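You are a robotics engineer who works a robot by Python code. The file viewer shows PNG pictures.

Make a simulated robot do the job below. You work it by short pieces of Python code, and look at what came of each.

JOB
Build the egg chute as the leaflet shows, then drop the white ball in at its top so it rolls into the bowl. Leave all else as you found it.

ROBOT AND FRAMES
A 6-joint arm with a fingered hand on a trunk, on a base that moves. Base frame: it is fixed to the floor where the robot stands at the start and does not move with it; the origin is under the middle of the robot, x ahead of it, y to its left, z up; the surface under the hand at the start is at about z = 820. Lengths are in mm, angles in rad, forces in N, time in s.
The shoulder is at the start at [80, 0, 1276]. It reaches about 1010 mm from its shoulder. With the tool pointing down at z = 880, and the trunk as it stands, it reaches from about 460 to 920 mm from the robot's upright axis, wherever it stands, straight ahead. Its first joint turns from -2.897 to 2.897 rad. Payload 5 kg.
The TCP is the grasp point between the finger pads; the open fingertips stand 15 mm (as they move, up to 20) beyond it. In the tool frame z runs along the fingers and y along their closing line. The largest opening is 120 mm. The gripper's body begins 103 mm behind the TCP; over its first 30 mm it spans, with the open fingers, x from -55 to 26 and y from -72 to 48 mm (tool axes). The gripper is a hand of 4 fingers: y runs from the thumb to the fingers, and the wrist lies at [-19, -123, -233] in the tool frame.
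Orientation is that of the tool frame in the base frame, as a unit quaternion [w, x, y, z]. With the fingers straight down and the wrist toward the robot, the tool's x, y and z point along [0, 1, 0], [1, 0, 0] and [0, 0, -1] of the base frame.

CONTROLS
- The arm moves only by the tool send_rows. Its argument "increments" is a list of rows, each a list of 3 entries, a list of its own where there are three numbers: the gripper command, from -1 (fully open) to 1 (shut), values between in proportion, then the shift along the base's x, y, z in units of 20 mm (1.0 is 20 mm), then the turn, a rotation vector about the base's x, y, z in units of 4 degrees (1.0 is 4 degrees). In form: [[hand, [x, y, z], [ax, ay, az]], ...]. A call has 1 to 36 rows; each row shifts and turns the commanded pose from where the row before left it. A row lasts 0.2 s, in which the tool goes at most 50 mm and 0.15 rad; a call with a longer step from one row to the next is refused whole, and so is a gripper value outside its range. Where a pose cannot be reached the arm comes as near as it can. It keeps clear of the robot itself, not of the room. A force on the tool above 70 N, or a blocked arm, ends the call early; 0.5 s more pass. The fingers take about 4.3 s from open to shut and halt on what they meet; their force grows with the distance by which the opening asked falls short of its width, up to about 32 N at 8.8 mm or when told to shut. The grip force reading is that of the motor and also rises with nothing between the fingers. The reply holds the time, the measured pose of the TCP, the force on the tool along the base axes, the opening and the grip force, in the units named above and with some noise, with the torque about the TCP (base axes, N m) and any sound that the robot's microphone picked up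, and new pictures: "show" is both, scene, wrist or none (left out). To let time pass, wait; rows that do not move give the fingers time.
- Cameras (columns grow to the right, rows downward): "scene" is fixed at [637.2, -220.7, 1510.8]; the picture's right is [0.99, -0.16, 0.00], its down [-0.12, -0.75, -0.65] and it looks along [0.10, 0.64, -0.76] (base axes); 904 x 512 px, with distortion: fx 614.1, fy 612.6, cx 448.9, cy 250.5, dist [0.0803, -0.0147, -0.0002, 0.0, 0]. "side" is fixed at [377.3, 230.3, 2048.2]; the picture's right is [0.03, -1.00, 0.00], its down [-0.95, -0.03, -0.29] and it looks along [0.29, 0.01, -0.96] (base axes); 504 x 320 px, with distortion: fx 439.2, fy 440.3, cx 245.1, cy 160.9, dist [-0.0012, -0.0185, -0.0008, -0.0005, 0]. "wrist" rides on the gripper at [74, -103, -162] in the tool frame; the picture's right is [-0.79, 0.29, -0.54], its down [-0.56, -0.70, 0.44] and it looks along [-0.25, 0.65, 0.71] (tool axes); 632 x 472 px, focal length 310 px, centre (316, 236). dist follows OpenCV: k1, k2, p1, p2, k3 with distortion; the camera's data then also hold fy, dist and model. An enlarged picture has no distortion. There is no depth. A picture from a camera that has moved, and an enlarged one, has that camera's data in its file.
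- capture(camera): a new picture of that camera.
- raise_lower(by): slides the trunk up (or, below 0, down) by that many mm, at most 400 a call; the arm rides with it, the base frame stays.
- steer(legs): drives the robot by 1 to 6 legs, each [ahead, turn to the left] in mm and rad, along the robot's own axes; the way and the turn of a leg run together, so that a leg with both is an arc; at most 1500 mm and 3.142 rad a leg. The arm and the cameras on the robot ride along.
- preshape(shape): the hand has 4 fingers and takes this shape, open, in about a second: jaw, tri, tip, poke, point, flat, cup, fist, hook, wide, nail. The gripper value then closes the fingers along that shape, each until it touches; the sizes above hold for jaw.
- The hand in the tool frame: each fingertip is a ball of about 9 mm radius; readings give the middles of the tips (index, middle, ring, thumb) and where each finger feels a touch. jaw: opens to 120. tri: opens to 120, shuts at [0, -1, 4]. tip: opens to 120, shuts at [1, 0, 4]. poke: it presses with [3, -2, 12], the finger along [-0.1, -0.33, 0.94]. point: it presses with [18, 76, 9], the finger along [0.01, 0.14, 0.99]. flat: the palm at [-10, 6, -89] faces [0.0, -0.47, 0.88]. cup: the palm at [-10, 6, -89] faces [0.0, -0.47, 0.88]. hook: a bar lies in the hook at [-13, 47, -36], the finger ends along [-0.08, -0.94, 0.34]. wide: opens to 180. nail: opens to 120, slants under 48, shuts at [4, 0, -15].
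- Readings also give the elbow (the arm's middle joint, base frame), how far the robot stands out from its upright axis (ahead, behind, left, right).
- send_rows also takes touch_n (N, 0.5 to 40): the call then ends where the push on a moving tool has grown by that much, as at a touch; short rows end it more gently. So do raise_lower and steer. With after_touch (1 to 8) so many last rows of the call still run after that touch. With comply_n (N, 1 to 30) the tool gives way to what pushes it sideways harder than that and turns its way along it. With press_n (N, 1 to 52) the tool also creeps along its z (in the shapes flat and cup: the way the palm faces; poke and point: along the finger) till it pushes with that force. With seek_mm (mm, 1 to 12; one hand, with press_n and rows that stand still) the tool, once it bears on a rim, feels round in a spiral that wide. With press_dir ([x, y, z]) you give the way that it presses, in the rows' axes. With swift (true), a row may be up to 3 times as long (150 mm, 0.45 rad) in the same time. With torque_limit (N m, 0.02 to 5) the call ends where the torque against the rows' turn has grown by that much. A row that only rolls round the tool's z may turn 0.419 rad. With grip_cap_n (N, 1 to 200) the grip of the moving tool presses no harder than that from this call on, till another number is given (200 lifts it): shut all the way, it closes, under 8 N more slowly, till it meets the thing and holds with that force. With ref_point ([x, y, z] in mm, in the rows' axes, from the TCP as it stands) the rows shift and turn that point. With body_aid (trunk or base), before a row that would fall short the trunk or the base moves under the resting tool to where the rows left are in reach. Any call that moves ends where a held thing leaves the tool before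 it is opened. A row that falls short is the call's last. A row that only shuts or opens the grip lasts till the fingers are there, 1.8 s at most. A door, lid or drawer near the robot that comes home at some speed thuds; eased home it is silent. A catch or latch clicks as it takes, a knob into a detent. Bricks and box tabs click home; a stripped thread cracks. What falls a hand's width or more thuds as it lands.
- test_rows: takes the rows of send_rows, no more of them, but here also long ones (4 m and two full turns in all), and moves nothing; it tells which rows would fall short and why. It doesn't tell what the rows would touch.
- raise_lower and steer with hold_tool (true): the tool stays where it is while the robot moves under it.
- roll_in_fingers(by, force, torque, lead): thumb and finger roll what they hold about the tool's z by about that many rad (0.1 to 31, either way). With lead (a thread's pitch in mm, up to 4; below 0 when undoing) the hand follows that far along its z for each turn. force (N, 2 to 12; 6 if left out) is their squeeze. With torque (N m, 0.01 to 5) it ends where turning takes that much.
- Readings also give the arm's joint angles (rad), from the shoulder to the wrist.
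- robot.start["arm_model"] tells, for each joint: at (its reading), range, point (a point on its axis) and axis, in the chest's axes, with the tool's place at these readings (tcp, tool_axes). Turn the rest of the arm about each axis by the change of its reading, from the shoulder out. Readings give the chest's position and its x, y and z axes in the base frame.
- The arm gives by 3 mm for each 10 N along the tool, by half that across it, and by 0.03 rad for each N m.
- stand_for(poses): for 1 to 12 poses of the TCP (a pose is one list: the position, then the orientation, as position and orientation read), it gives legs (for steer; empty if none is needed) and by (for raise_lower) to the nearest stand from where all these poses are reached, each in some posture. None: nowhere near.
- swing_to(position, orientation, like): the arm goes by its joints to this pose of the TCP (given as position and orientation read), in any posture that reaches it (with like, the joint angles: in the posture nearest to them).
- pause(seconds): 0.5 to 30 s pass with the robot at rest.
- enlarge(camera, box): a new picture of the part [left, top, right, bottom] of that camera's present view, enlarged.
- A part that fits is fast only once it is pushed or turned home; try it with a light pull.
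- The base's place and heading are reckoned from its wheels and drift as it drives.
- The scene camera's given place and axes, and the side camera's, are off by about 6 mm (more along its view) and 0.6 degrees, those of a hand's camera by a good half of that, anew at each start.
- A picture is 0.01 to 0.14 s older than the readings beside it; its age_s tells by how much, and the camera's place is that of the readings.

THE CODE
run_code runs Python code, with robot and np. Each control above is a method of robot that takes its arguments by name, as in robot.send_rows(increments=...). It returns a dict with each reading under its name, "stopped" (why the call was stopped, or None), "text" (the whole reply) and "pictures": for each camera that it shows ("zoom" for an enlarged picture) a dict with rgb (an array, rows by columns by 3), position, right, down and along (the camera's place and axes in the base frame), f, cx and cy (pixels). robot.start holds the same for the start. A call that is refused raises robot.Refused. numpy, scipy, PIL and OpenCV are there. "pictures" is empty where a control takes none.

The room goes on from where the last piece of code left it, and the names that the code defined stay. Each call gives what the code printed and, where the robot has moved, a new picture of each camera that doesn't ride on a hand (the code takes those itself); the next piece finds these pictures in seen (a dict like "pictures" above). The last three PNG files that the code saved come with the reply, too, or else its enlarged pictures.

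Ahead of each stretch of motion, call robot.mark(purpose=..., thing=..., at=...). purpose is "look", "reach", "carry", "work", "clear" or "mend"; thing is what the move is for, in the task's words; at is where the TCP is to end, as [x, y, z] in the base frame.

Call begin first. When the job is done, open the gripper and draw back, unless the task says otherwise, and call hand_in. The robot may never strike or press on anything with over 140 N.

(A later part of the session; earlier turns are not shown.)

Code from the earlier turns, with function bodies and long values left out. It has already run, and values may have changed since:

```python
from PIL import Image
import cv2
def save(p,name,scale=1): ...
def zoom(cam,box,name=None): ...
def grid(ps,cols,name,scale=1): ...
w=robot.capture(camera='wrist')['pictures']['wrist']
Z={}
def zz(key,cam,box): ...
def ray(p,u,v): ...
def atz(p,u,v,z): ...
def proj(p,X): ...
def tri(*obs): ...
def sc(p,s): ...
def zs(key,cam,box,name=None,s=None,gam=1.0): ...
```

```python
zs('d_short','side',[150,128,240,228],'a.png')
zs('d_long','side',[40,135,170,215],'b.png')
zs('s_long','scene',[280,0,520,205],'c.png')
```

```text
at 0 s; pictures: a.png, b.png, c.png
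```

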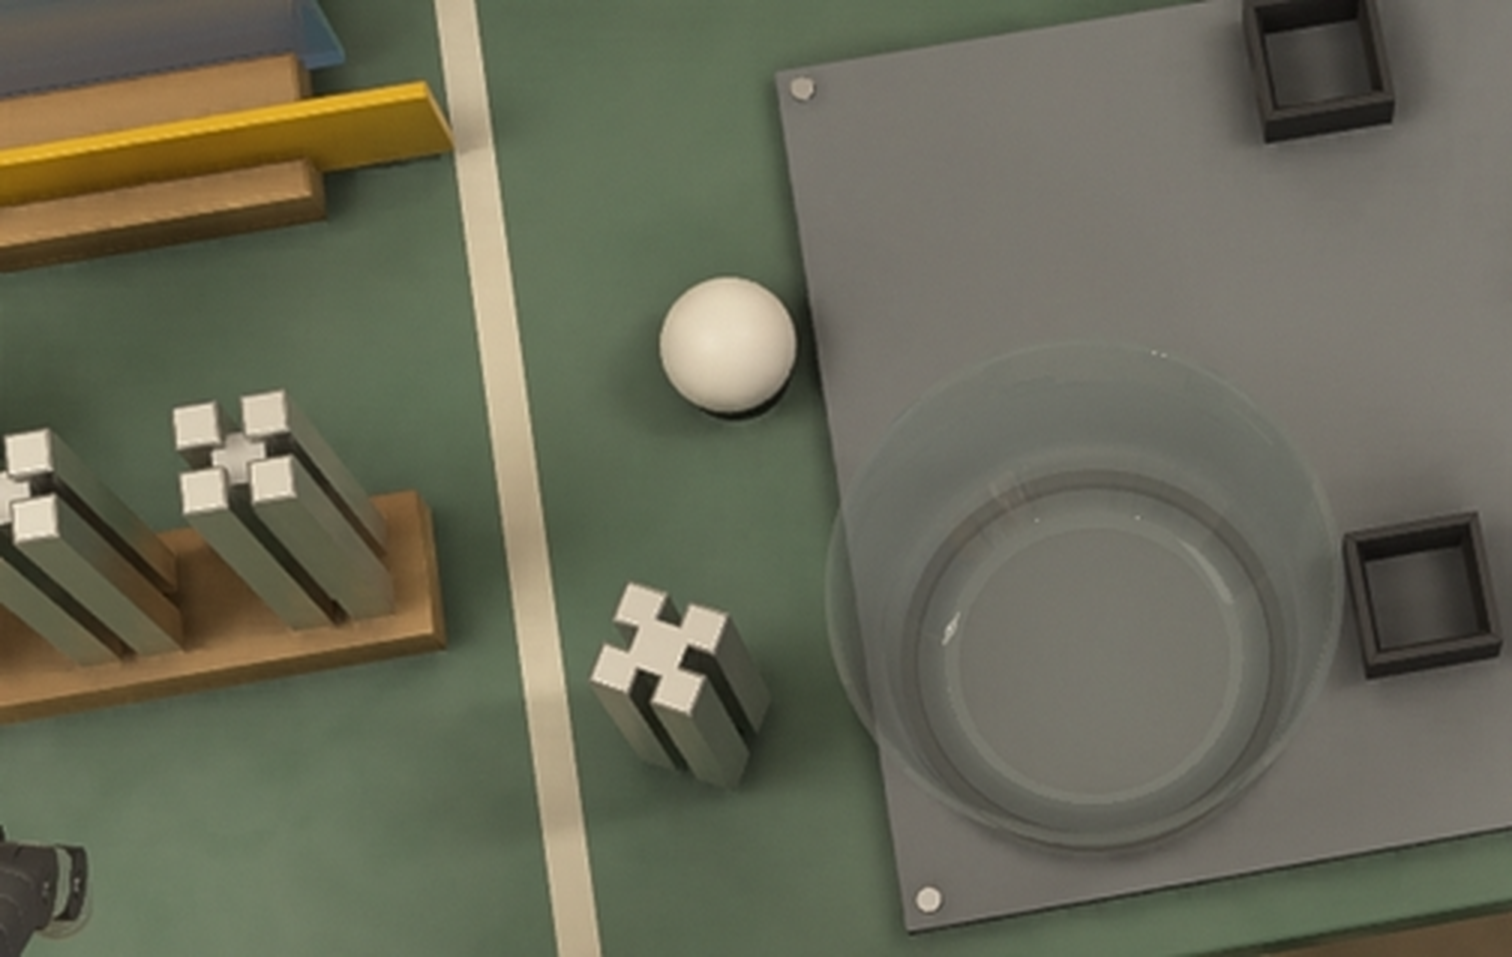

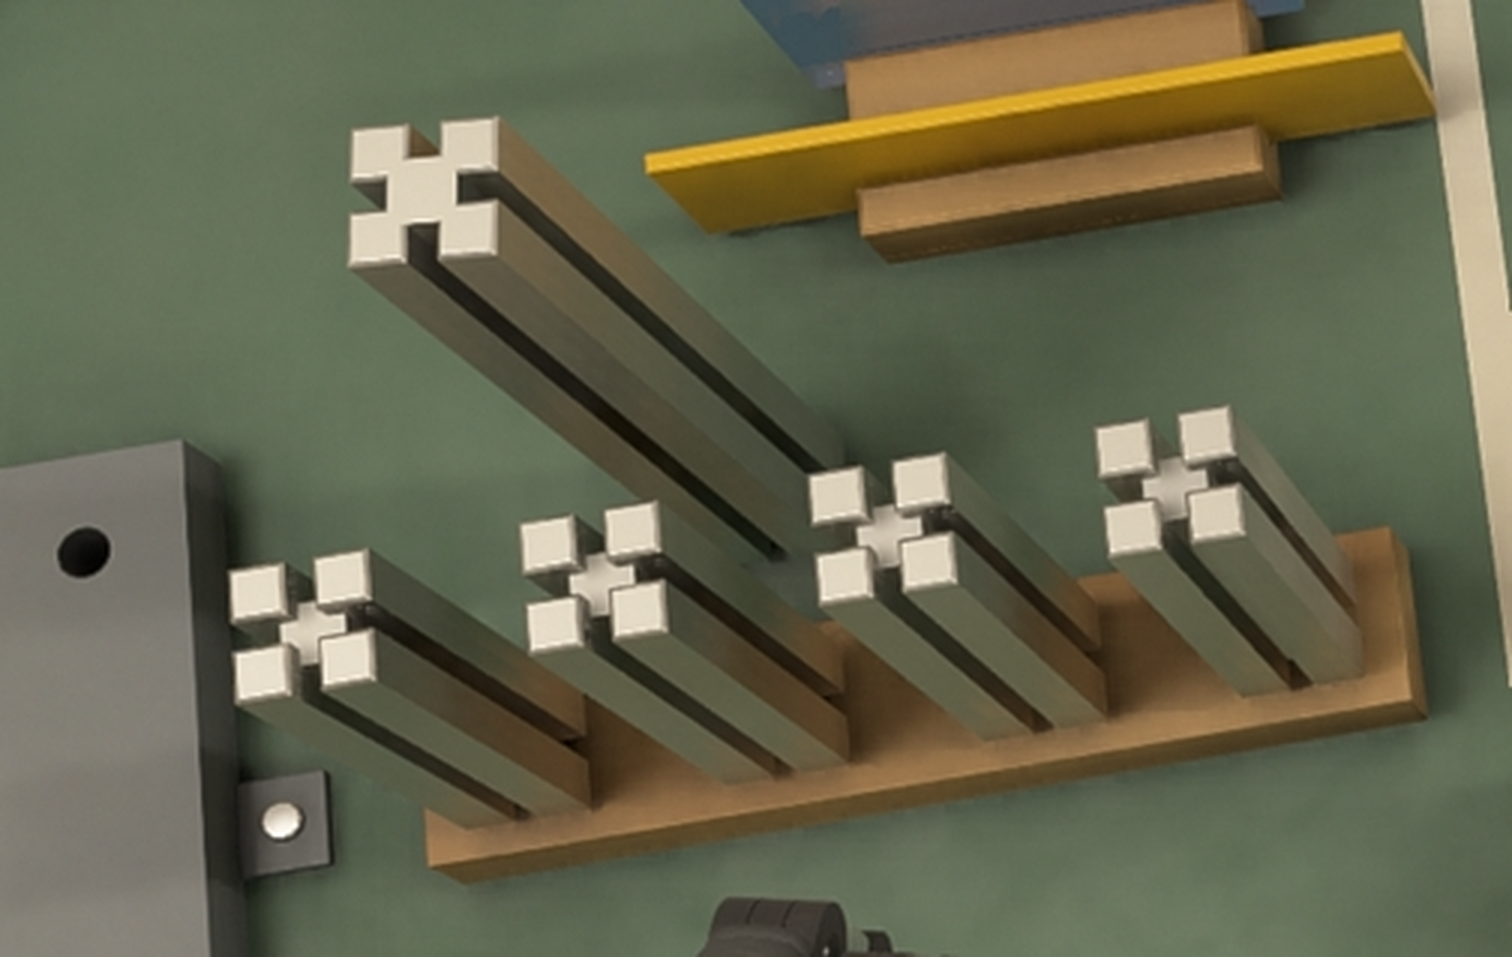

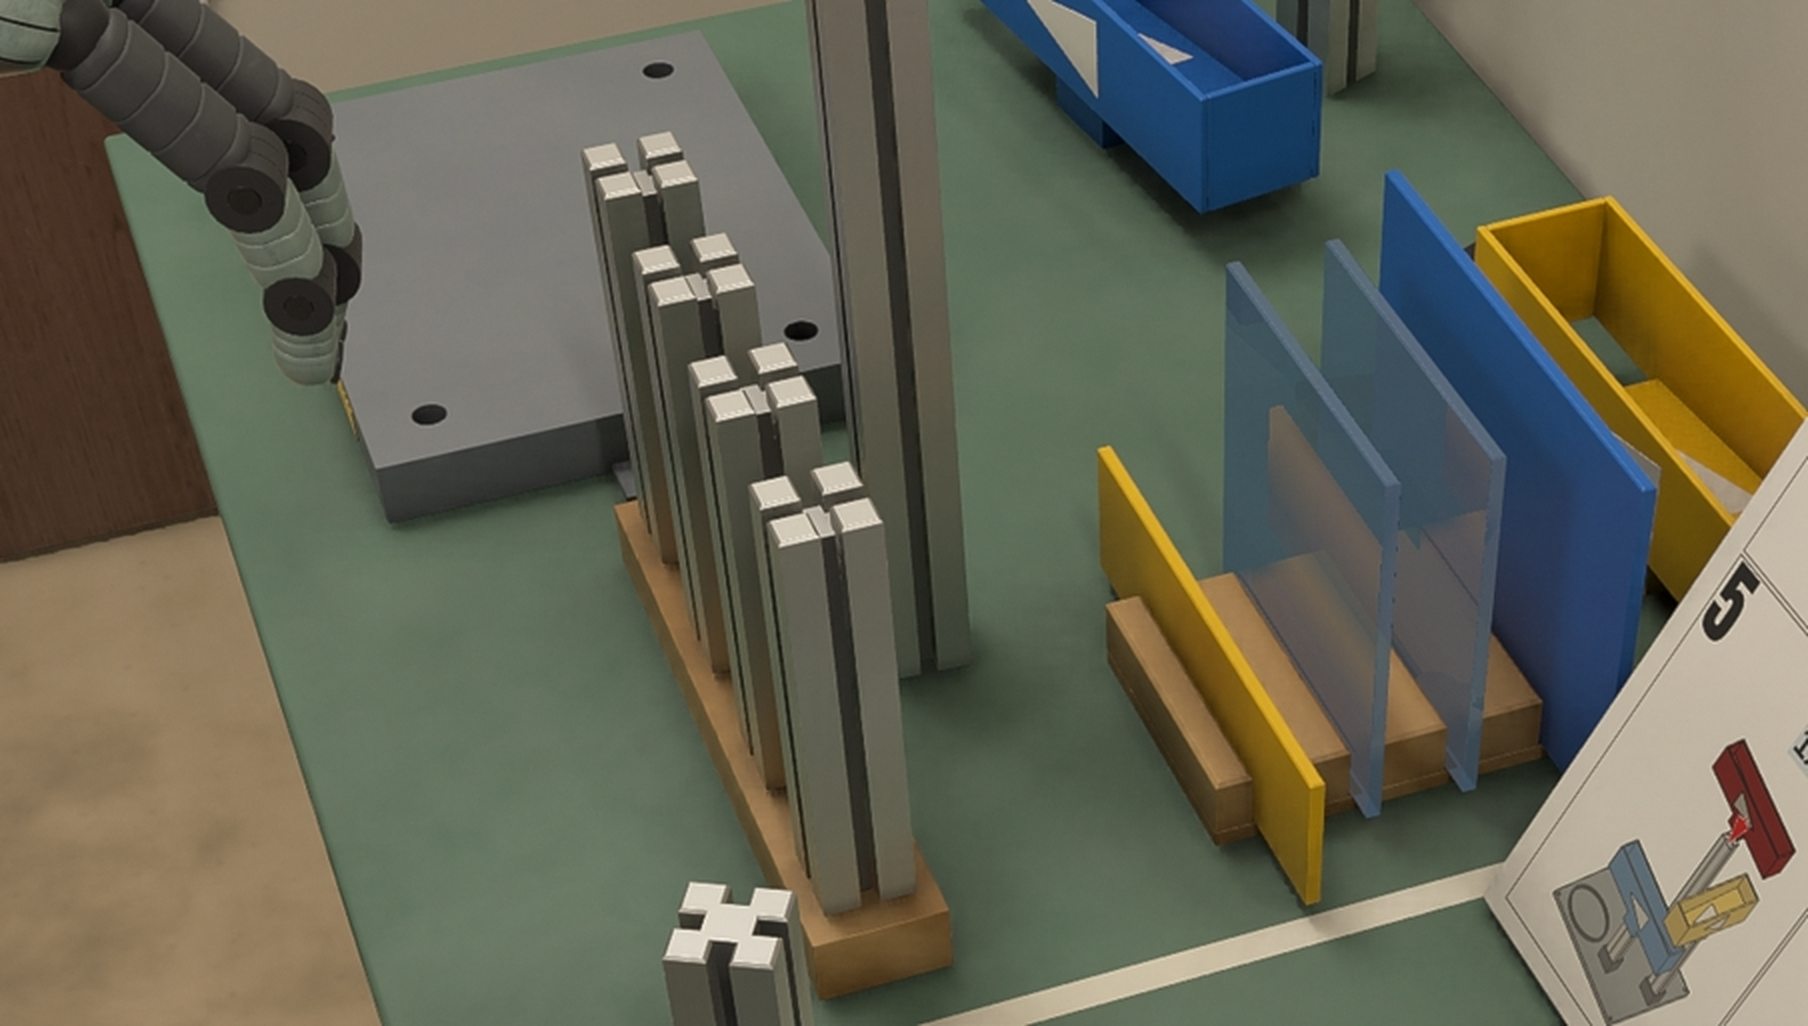

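```python
zs('s_red','scene',[645,375,904,500],'a.png')
zs('d_red','side',[290,28,370,122],'b.png')
zs('d_yel','side',[60,60,175,135],'c.png')
```

```text
at 0 s; pictures: a.png, b.png, c.png
```

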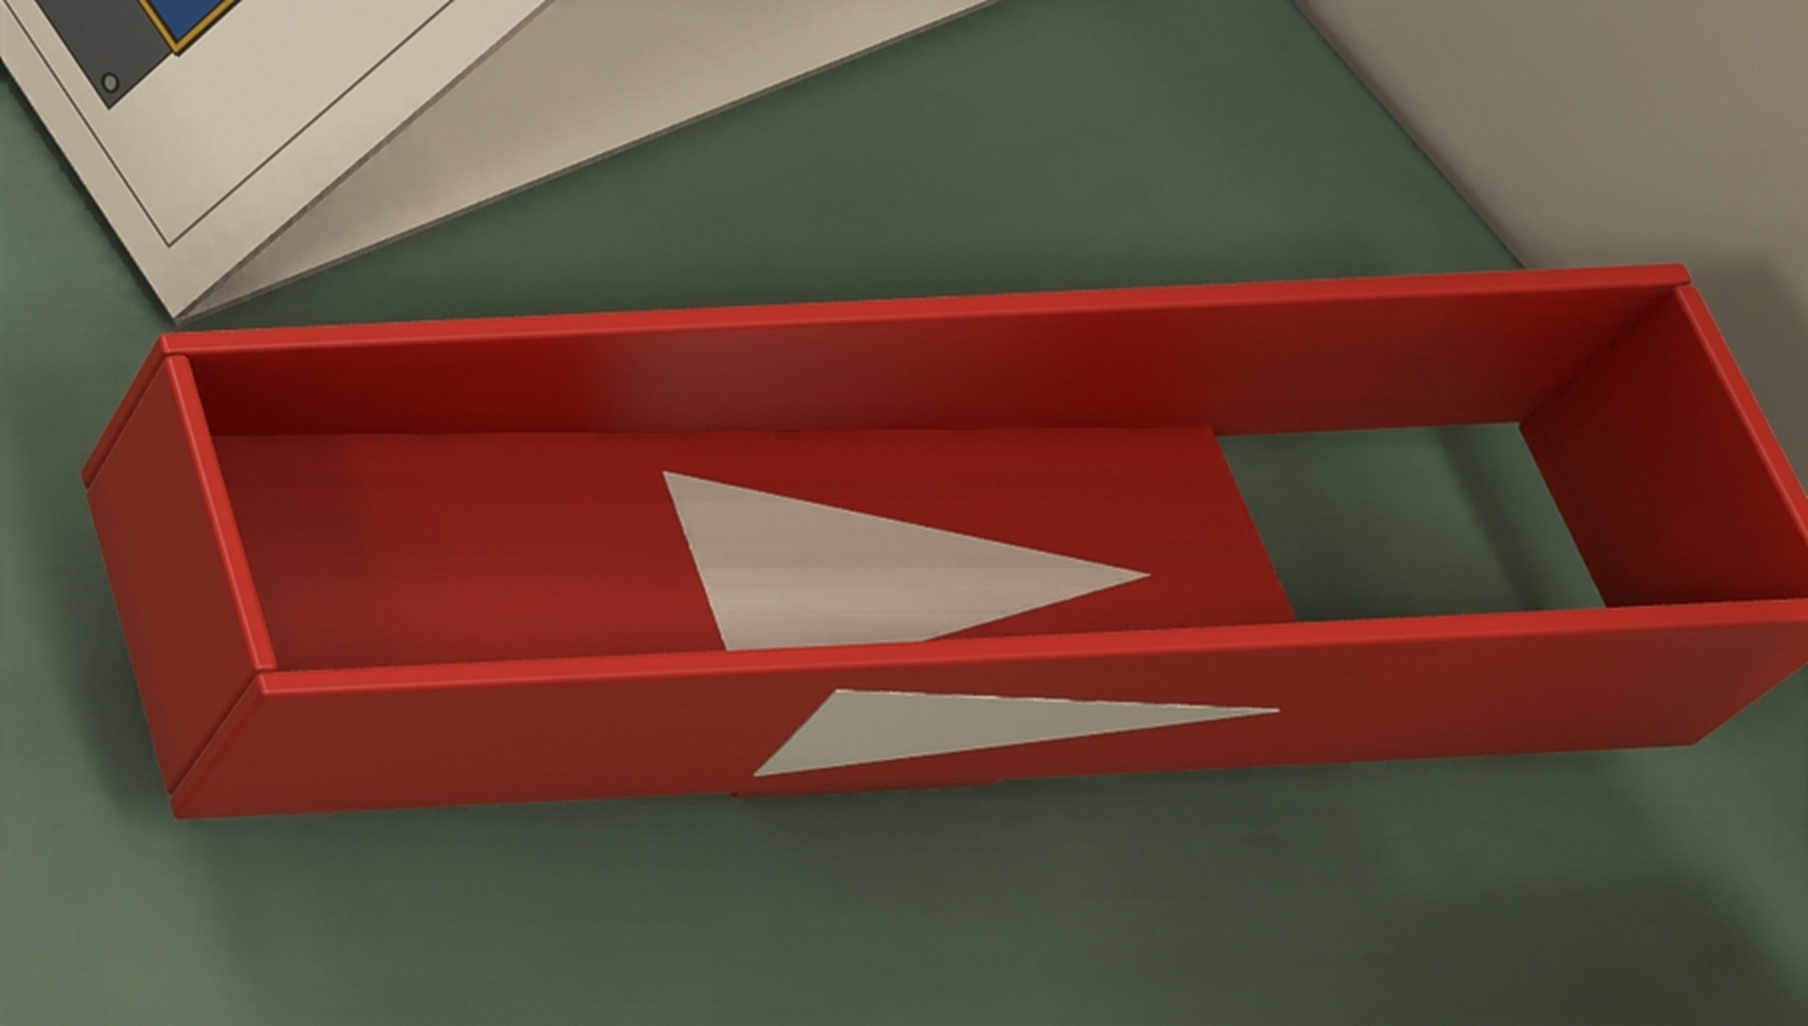

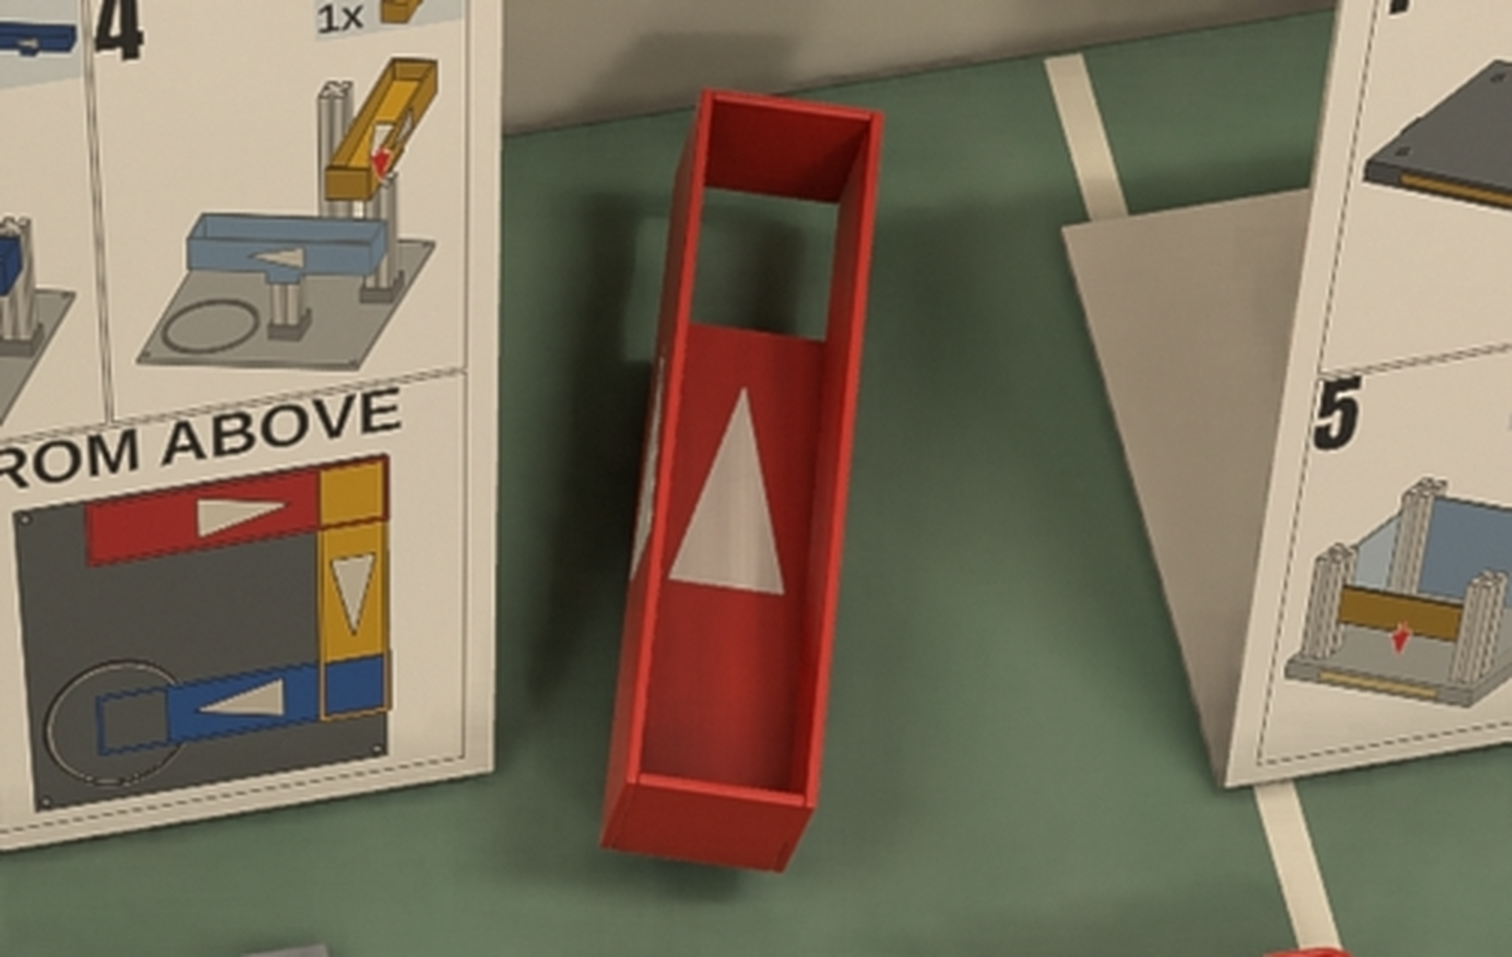

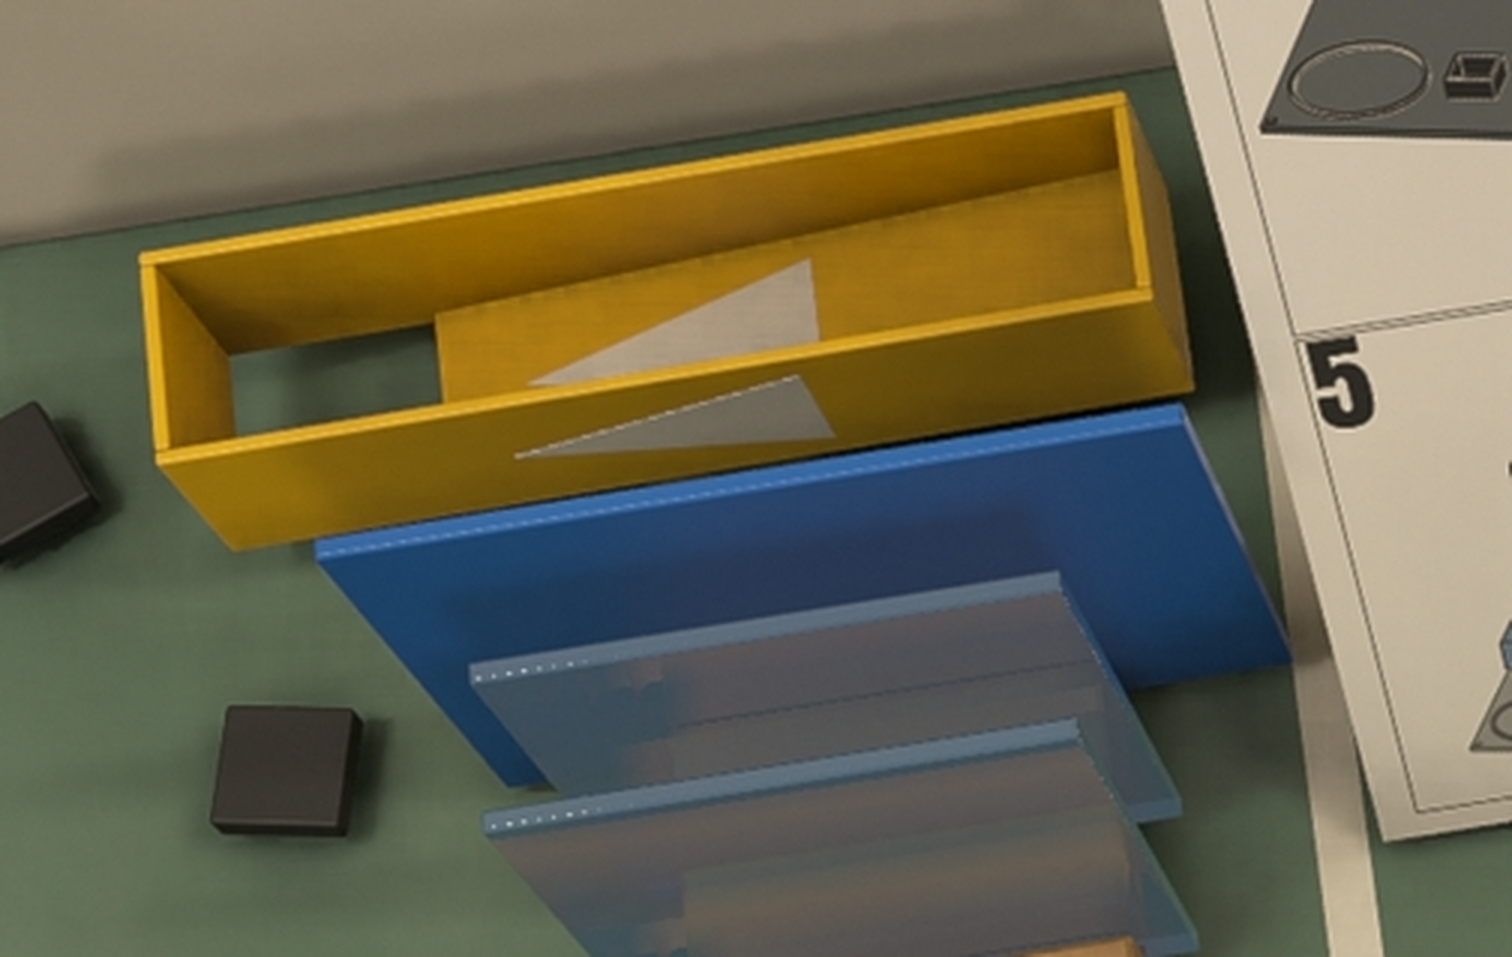

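```python
zs('w0_long','wrist',[190,30,390,200],'a.png')
zs('w0_pl','wrist',[390,330,550,450],'b.png')
zs('s_near','scene',[380,360,630,505],'c.png')
```

```text
at 0 s; pictures: a.png, b.png, c.png
```

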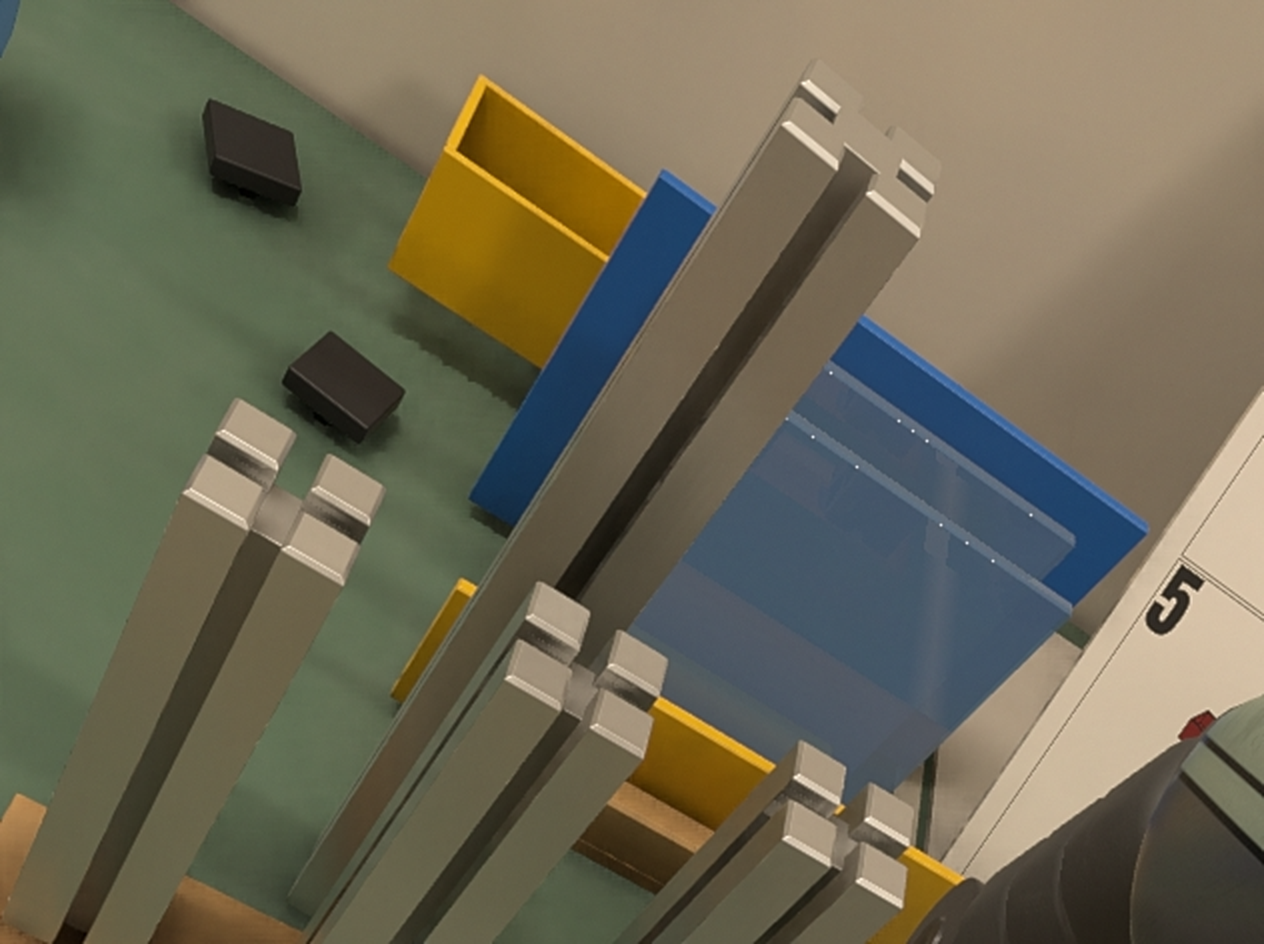

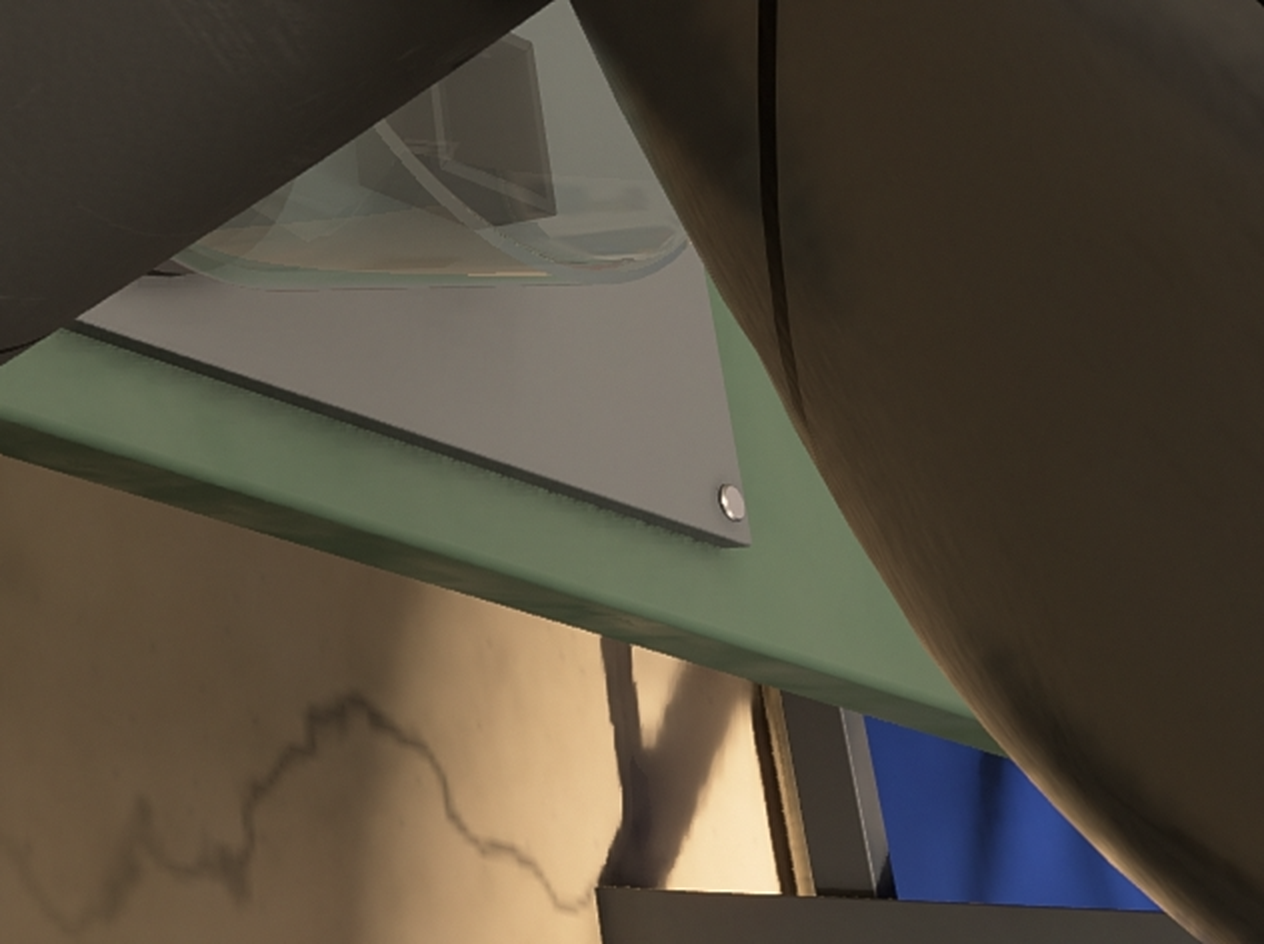

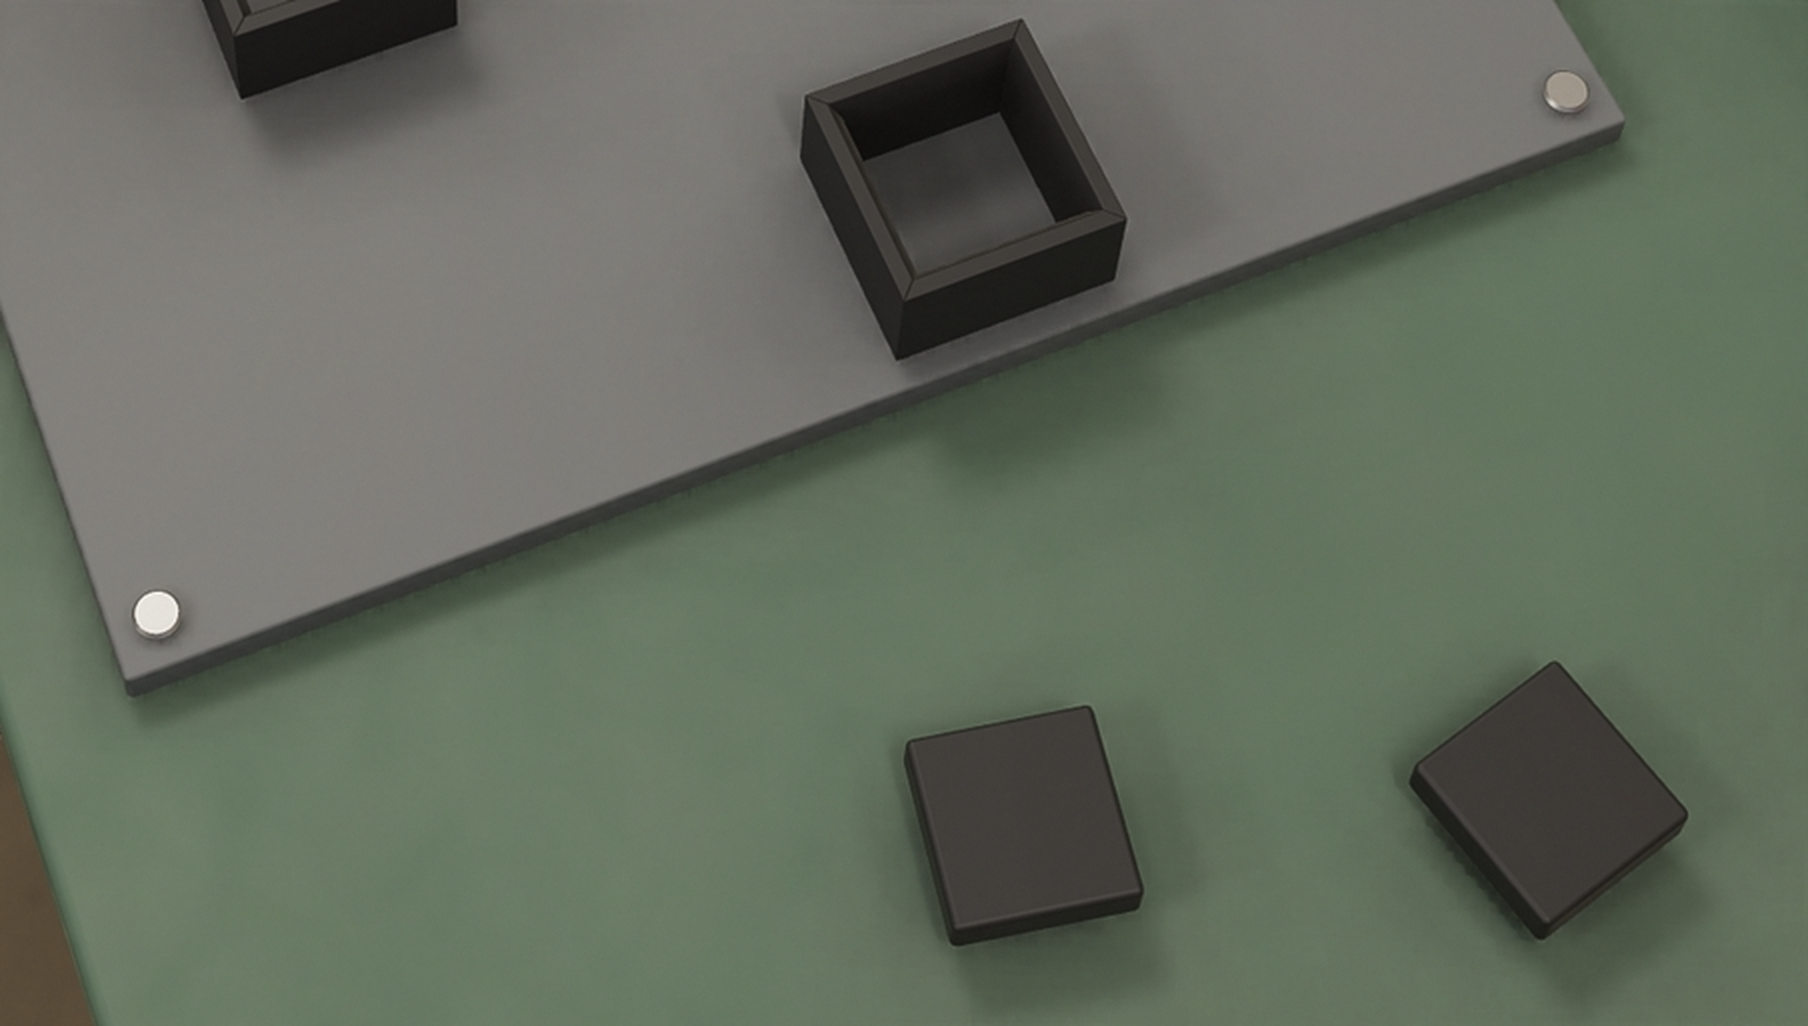

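```python
from scipy.spatial.transform import Rotation as Rot, Slerp
from scipy.optimize import least_squares
def q2R(q): return Rot.from_quat([q[1],q[2],q[3],q[0]]).as_matrix()
def R2q(R):
    q=Rot.from_matrix(R).as_quat(); return [float(q[3]),float(q[0]),float(q[1]),float(q[2])]
OBS={}
def ob(n,**k):
    OBS.setdefault(n,{}).update(k)
def quad(pre,**k):
    for key,pts in k.items():
        for c,uv in pts.items(): ob(pre+c,**{key:uv})
quad('At',s_sock=dict(NL=(150,444),FL=(378,369),FR=(463,564),NR=(228,643)),d_sock=dict(FL=(605,724),FR=(759,699),NR=(788,847),NL=(632,874)))
quad('Bt',s_sock=dict(NL=(835,708),FL=(1066,626),FR=(1177,838),NR=(941,925)),d_sock=dict(FL=(865,358),FR=(1015,334),NR=(1047,475),NL=(896,501)))
quad('Ct',s_sock=dict(NL=(1091,133),FL=(1299,65),FR=(1407,241),NR=(1197,313)),d_sock=dict(FL=(490,110),FR=(638,87),NR=(664,224),NL=(514,249)))
ob('AbNR',s_sock=(236,710),d_sock=(784,864));ob('BbNR',s_sock=(933,988),d_sock=(1039,497));ob('CbNR',s_sock=(1185,383),d_sock=(661,250))
ob('BbNL',s_sock=(831,774),d_sock=(891,522));ob('CbNL',s_sock=(1082,205),d_sock=(515,274))
ob('scFR',s_sock=(1644,702),d_sock=(931,56),s_near=(1567,90));ob('scFL',s_short=(1616,527),d_short=(802,88));ob('scNL',s_short=(193,953),d_short=(928,899));ob('scNR',s_near=(156,612),w0_pl=(735,503))
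quad('P1',s_short=dict(NL=(331,101),FL=(513,116),FR=(473,246),NR=(287,232),c=(400,171)),d_short=dict(NL=(590,681),FL=(630,582),FR=(730,614),NR=(690,714),c=(660,647)))
ob('ball',s_short=(1106.5,468.5),d_short=(728,345))
quad('r4',s_long=dict(NL=(774,491),FL=(837,475),FR=(857,513),NR=(793,529)),d_long=dict(FL=(1123,446),FR=(1205,432),NR=(1216,512),NL=(1132,526)))
quad('r1',s_long=dict(NL=(603,155),FL=(659,143),FR=(675,173),NR=(618,185)),d_long=dict(FL=(258,591),FR=(342,576),NR=(348,657),NL=(263,673)),w0_long=dict(FL=(255,432),FR=(348,486),NR=(322,546),NL=(226,491)))
quad('r2',s_long=dict(NL=(655,259),FL=(714,246),FR=(730,278),NR=(671,291)),d_long=dict(FL=(548,542),FR=(632,528),NR=(640,608),NL=(555,623)),w0_long=dict(FL=(557,613),FR=(637,661),NR=(620,723),NL=(539,674)))
quad('r3',s_long=dict(NL=(712,370),FL=(772,356),FR=(791,391),NR=(730,404)),d_long=dict(FL=(837,494),FR=(919,480),NR=(929,560),NL=(845,574)),w0_long=dict(FL=(818,771),FR=(887,813),NR=(881,876),NL=(810,833)))
ob('hFR',s_long=(801,330),d_long=(84,552),w0_top=(656,580));ob('hNR',s_long=(429,414),w0=(146,392));ob('tab',d_long=(281,820),w0_top=(673,859));ob('gFR',d_long=(183,439),w0_top=(787,579))
quad('P3',d_long=dict(FL=(351,130),FR=(499,117),NR=(497,256),NL=(348,268)),w0_long=dict(FL=(815,60),FR=(942,163),NR=(919,238),NL=(783,125)))
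ob('YtFL',d_yel=(139,254),s_top=(1270,358),w0_long=(482,74));ob('YtNL',d_yel=(157,464),s_top=(1031,415),w0_long=(445,151));ob('YbNL',d_yel=(234,550),w0_long=(389,268))
ob('UtFR',s_top=(755,120),d_left=(323,283),w0_top=(899,48));ob('UtNR',s_top=(538,186),d_left=(347,413),w0_top=(858,124));ob('UbNR',s_top=(537,390),d_left=(406,463),w0_top=(828,256));ob('UbFR',s_top=(748,322),d_left=(382,336))
ob('UsNR',s_top=(360,274),w0_top=(510,139),d_left=(180,541));ob('UsNL',s_top=(277,195),w0_top=(359,63),d_left=(73,572))
ob('panNL',d_yel=(317,558),s_top=(866,318),w0_long=(661,172));ob('panNR',d_yel=(1185,420),s_long=(1643,492),w0_long=(1147,530))
ob('RtNL',s_red=(161,335),d_red=(626,781));ob('RtNR',s_red=(263,694),d_red=(817,807));ob('RtFL',s_red=(1686,264),d_red=(702,89));ob('RbNL',s_red=(81,472),d_red=(600,846));ob('RbNR',s_red=(175,820),d_red=(783,872))
ob('Rtip',s_red=(1151,575),d_red=(744,386));ob('RarL',s_red=(664,471),d_red=(668,578))
ob('cap1',s_near=(1024,816),d_sock=(1338,495));ob('cap2',s_near=(1551,790),d_sock=(1367,208))
ob('P2bNR',s_top=(762,182),d_left=(103,333));ob('P2bFR',s_top=(849,135),d_left=(171,296))
ob('leafNR',s_red=(175,319),d_red=(493,770))
LEVEL={'socktop':[s+'t'+c for s in 'ABC' for c in('NL','FL','FR','NR')],'plate':['AbNR','BbNR','CbNR','BbNL','CbNL'],'screw':['scFR','scFL','scNL','scNR'],
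 'rack':[f'r{i}{c}' for i in(1,2,3,4) for c in('NL','FL','FR','NR')],'ttop':['YtFL','YtNL','UtFR','UtNR','RtNL','RtNR','RtFL'],'tbot':['YbNL','UbNR','UbFR','RbNL','RbNR'],'table':['UsNR','UsNL','P2bNR','P2bFR'],'g':['hFR','hNR','gFR']}
CAL={'s':np.zeros(6),'d':np.zeros(6),'w':np.zeros(6)}
def fix(p,c):
    q=dict(p);M=np.stack([p['right'],p['down'],p['along']],1)
    U,_,Vt=np.linalg.svd(M);M=U@Vt
    q['position']=np.array(p['position'])+M@c[:3]
    M2=M@Rot.from_rotvec(c[3:]/1000).as_matrix()
    q['right'],q['down'],q['along']=M2.T
    return q
def C(key): return fix(Z[key],CAL[key[0]])
KNOWN={}
PT={}
def BA(verbose=True,tablez=(820,3)):
    names=[n for n in OBS if len(OBS[n])>=2 or n in KNOWN]
    X0=[PT[n] if n in PT else (KNOWN[n][0] if n in KNOWN else tri(*[(C(k),*uv) for k,uv in OBS[n].items()])[0]) for n in names]
    idx={n:i for i,n in enumerate(names)}
    keys=sorted({k for n in names for k in OBS[n]})
    per={k:([idx[n] for n in names if k in OBS[n]],np.array([OBS[n][k] for n in names if k in OBS[n]],float)) for k in keys}
    def res(x,det=False):
        cal={'s':x[:6],'d':x[6:12],'w':x[12:18]};X=x[18:].reshape(-1,3);r=[];D={}
        for k in keys:
            e=(proj(fix(Z[k],cal[k[0]]),X[per[k][0]])-per[k][1]);D[k]=e
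            r.append(e.ravel()/2.)
        for c,s in(('s',1),('d',1),('w',.55)):
            r.append(cal[c]/(s*np.array([3.5,3.5,6,6,6,6])))
        for g,ns in LEVEL.items():
            z=X[[idx[n] for n in ns if n in idx],2];r.append((z-z.mean())/0.4)
            if g=='table': r.append([(z.mean()-tablez[0])/tablez[1]])
        for n,(P,s) in KNOWN.items(): r.append((X[idx[n]]-P)/s)
        return D if det else np.concatenate(r)
    s=least_squares(res,np.concatenate([CAL['s'],CAL['d'],CAL['w'],np.ravel(X0)]),loss='soft_l1',f_scale=2)
    x=s.x;CAL.update(s=x[:6],d=x[6:12],w=x[12:18]);PT.update({n:x[18+3*i:21+3*i] for n,i in idx.items()})
    print(CAL)
    cov=np.linalg.inv(s.jac.T@s.jac);print('sd',np.sqrt(np.diag(cov))[:21])
    for k,e in res(x,True).items():
        en=np.linalg.norm(e,axis=1);print(k,'rms %.1f'%np.sqrt((en**2).mean()),[(names[per[k][0][i]],round(en[i],1)) for i in np.where(en>4)[0]])
BA()
for n in PT: print(n,PT[n])
```

```text
{'s': array([-1.78,  2.45,  4.13, -5.9 , -7.63,  4.25]), 'd': array([-1.91,  5.6 , -4.58, -0.69,  4.29, -0.38]), 'w': array([ 2.04, -2.33,  0.22, -0.75, -0.  , -7.15])}
sd [2.69 2.25 3.68 1.14 2.37 2.32 2.36 2.56 4.4  2.01 1.86 2.64 1.99 2.02 2.4  2.04 2.06 2.13 2.43 2.36 2.34]
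d_left rms 29.9 [('P2bNR', np.float64(66.5)), ('P2bFR', np.float64(52.3))]
d_long rms 0.8 []
d_red rms 0.9 []
d_short rms 1.3 []
d_sock rms 1.0 []
d_yel rms 1.6 []
s_long rms 0.8 []
s_near rms 0.2 []
s_red rms 0.4 []
s_short rms 0.7 []
s_sock rms 0.7 []
s_top rms 8.8 [('P2bNR', np.float64(8.1)), ('P2bFR', np.float64(27.8))]
w0 rms 0.1 []
w0_long rms 1.3 []
w0_pl rms 0.2 []
w0_top rms 0.9 []
AtNL [635.8  197.02 846.03]
AtFL [674.82 205.08 846.12]
AtFR [683.03 165.92 846.17]
AtNR [644.04 157.87 846.19]
BtNL [737.04 130.83 846.1 ]
BtFL [776.25 139.18 846.06]
BtFR [784.4  100.06 846.14]
BtNR [745.46  91.78 846.18]
CtNL [803.11 232.41 846.14]
CtFL [842.24 240.32 846.26]
CtFR [850.33 201.25 846.32]
CtNR [811.7  193.19 846.23]
AbNR [644.16 157.46 825.21]
BbNR [745.51  91.48 825.24]
CbNR [811.79 192.96 825.2 ]
BbNL [737.31 130.39 825.17]
CbNL [803.28 231.9  825.18]
scFR [869.63 120.76 826.59]
scFL [815.84 375.71 826.62]
scNL [565.76 322.83 826.54]
scNR [619.6   67.98 826.65]
P1NL [606.29 410.51 928.65]
P1FL [634.63 401.8  928.89]
P1FR [626.05 373.77 928.7 ]
P1NR [597.67 382.67 927.92]
P1c [616.08 392.1  929.09]
ball [728.23 391.   841.12]
r4NL [642.66 507.35 981.32]
r4FL [660.55 511.25 981.39]
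r4FR [664.34 493.68 981.27]
r4NR [646.4  489.49 981.29]
r1NL [603.98 689.83 981.44]
r1FL [621.83 693.92 981.34]
r1FR [625.83 676.29 981.34]
r1NR [607.98 672.22 981.38]
r2NL [616.9  628.94 981.34]
r2FL [634.84 633.   981.3 ]
r2FR [638.52 615.25 981.29]
r2NR [620.67 611.3  981.16]
r3NL [629.75 567.96 981.34]
r3FL [647.55 572.06 981.29]
r3FR [651.36 554.53 981.16]
r3NR [633.47 550.29 981.24]
hFR [662.98 798.46 840.89]
hNR [524.96 769.41 840.85]
tab [601.84 747.18 823.87]
gFR [692.43 778.91 840.78]
P3FL [ 698.75  652.79 1066.21]
P3FR [ 702.64  623.66 1066.54]
P3NR [ 673.03  619.71 1065.99]
P3NL [ 669.38  649.12 1066.14]
YtFL [958.11 761.91 887.53]
YtNL [905.85 749.98 887.41]
YbNL [906.92 750.01 839.64]
UtFR [873.5  871.01 887.31]
UtNR [823.68 853.54 887.24]
UbNR [823.63 853.33 839.64]
UbFR [873.67 871.38 839.71]
UsNR [798.19 943.72 817.22]
UsNL [784.24 981.1  817.13]
panNL [854.93 683.51 953.55]
panNR [893.82 502.79 953.11]
RtNL [905.27  35.53 887.28]
RtNR [898.83 -17.76 887.42]
RtFL [1130.67    9.53  887.34]
RbNL [905.43  35.61 839.61]
RbNR [899.15 -17.81 839.62]
Rtip [1054.74   -8.66  846.37]
RarL [987.    16.48 852.32]
cap1 [747.75  12.96 829.35]
cap2 [828.63   3.63 829.58]
P2bNR [896.4  971.22 816.54]
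P2bFR [917.95 971.53 817.47]
leafNR [936.99  64.57 822.2 ]
at 0 s; pictures: none, as the robot has not moved
```

```python
for n in('P2bNR','P2bFR'): OBS.pop(n);PT.pop(n)
ob('P2bR',s_top=(762,182),d_left=(171,296));LEVEL['table']=['UsNR','UsNL','P2bR']
BA()
zt=PT['UsNR'][2];print(zt,PT['P2bR'],atz(C('s_top'),849,135,zt),atz(C('d_left'),103,333,zt))
def cen(pre): return np.mean([PT[pre+c] for c in('NL','FL','FR','NR')],0)
def yaw4(pre):
    a=PT[pre+'FL']+PT[pre+'FR']-PT[pre+'NL']-PT[pre+'NR'];b=PT[pre+'FL']+PT[pre+'NL']-PT[pre+'FR']-PT[pre+'NR']
    return np.degrees(np.arctan2(a[1]-b[0],a[0]+b[1]))
for p in('At','Bt','Ct','P1','P3','sc'): print(p,cen(p),yaw4(p))
TH=np.radians(yaw4('sc'));U=np.array([np.cos(TH),np.sin(TH),0]);V=np.array([-np.sin(TH),np.cos(TH),0])
def uv(X): return np.array([X@U,X@V,X[2]])
for n in ['P2bR','UsNR','UsNL','YtFL','YtNL','panNL','panNR','RtNL','RtFL','leafNR','ball','r1NL','r4FR','P1c','P3NL','scNL','scFR']: print(n,uv(PT[n]))
print('wall',uv(atz(C('d_yel'),0,248,zt)),uv(atz(C('d_red'),1330,8,zt)))
print('edge',uv(atz(C('s_long'),380,1020,zt)),uv(atz(C('s_long'),105,137,zt)))
Z['s0']=robot.start['pictures']['scene'];Z['d0']=robot.start['pictures']['side']
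print('leaflet top',[uv(tri((C('s0'),*a),(C('d0'),*b))[0]) for a,b in(((636,4),(142.5,32)),((893,223),(305,8)),((517,179),(165.5,125)))])
print('blue thing',atz(C('w0_pl'),597,887,0),atz(C('w0_pl'),597,887,300),atz(C('w0_pl'),1160,912,300),atz(C('w0_pl'),950,800,0),atz(C('w0_pl'),950,800,300))
def Rdown(yaw_deg):
    a=np.radians(yaw_deg);y=np.array([np.cos(a),np.sin(a),0]);z=np.array([0,0,-1.]);return np.stack([np.cross(y,z),y,z],1)
def pose(p,yaw): return [float(a) for a in p]+R2q(Rdown(yaw))
for name,ps in dict(med=[pose([902,991,975],30)],yel=[pose([957,645,865],13)],red=[pose([1015,-4,865],83)],long=[pose([686,636,1040],8)],
   allL=[pose([902,991,975],30),pose([957,645,865],13),pose([810,970,865],19),pose([659,181,960],12),pose([761,115,1030],102)],
   L2=[pose([902,991,975],30),pose([957,645,865],13),pose([810,970,865],19),pose([659,181,960],12),pose([761,115,980],12)],
   R=[pose([957,645,865],13),pose([761,115,1030],102),pose([1015,-4,865],83),pose([827,217,1100],12)]).items():
    print(name,robot.stand_for(poses=ps)['text'])
```

```text
{'s': array([-2.06,  2.63,  4.21, -5.87, -7.48,  4.2 ]), 'd': array([-1.85,  4.39, -4.69, -1.82,  4.34, -0.79]), 'w': array([ 1.88, -2.16,  0.25, -0.82,  0.16, -7.15])}
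sd [2.67 2.24 3.69 1.13 2.34 2.32 2.35 2.46 4.4  1.96 1.86 2.64 1.94 1.97 2.4  2.03 2.06 2.13 2.41 2.35 2.3 ]
d_left rms 1.2 []
d_long rms 0.8 []
d_red rms 1.0 []
d_short rms 1.3 []
d_sock rms 0.9 []
d_yel rms 1.2 []
s_long rms 0.8 []
s_near rms 0.2 []
s_red rms 0.5 []
s_short rms 0.7 []
s_sock rms 0.7 []
s_top rms 1.2 []
w0 rms 0.1 []
w0_long rms 1.3 []
w0_pl rms 0.2 []
w0_top rms 0.8 []
817.3846563052085 [896.25 966.04 817.44] [920.77 983.57 817.38] [879.69 988.65 817.38]
At [659.25 181.33 846.12] 11.778379342721115
Bt [760.59 115.34 846.11] 11.997624744200364
Ct [826.63 216.68 846.21] 11.829465806196573
P1 [616.   392.06 928.45] -17.16162782380482
P3 [ 685.89  636.3  1066.01] 7.361164081597021
sc [717.52 221.73 826.5 ] 11.927954258586896
P2bR [1076.56  759.95  817.44]
UsNR [975.6  758.09 817.38]
UsNL [969.67 797.52 817.29]
YtFL [1094.61  547.4   887.4 ]
YtNL [1041.03  546.53  887.27]
panNL [977.52 492.04 953.4 ]
panNR [978.22 307.18 952.98]
RtNL [ 892.89 -152.35  887.14]
RtFL [1108.07 -224.36  887.18]
leafNR [ 929.92 -130.5   822.07]
ball [793.12 231.99 841.01]
r1NL [733.33 550.1  981.28]
r4FR [751.89 345.68 981.12]
P1c [683.63 256.22 929.01]
P3NL [ 789.02  496.76 1065.93]
scNL [620.08 198.84 826.45]
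scFR [875.61 -61.61 826.5 ]
wall [1143.5   604.5   817.38] [1144.02 -449.86  817.38]
edge [591.61 371.36 817.38] [593.29 921.78 817.38]
leaflet top [array([1081.59,  290.57, 1084.08]), array([1081.14, -129.54, 1083.81]), array([935.19, 295.15, 818.57])]
blue thing [  885.87 -1000.7      0.  ] [ 753.31 -593.85  300.  ] [  918.73 -1102.09   300.  ] [ 1087.85 -1410.21     0.  ] [ 904.75 -900.91  300.  ]
med legs: [[0.0, 0.876], [585.8, 0.0], [0.0, -0.876]]
by: 0.0
yel legs: [[0.0, 0.785], [424.3, 0.0], [0.0, -0.785]]
by: 0.0
red legs: [[0.0, -0.197], [382.4, 0.0], [0.0, 0.197]]
by: 0.0
long legs: [[0.0, 0.785], [212.1, 0.0], [0.0, -0.785]]
by: 0.0
allL legs: None
by: None
L2 legs: [[0.0, 0.951], [645.2, 0.0], [0.0, -0.951]]
by: 200.0
R legs: None
by: None
at 0 s; pictures: scene, side
```

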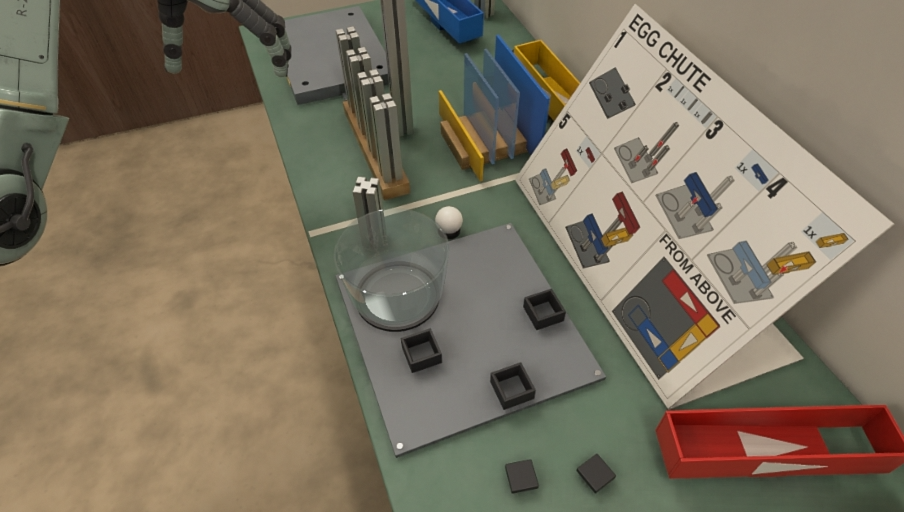

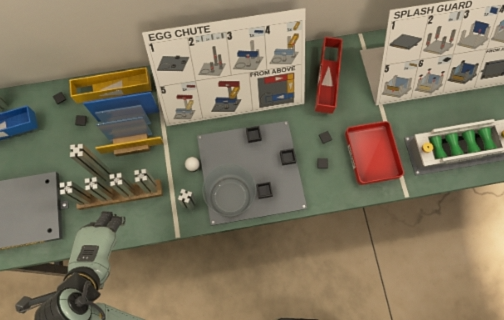

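```python
zs('d_x1','side',[0,200,190,320],'a.png',gam=0.7)
zs('d_x2','side',[200,200,504,320],'b.png',gam=0.7)
zs('w0_x','wrist',[0,250,300,472],'c.png',gam=0.7)
```

```text
at 0 s; pictures: a.png, b.png, c.png
```

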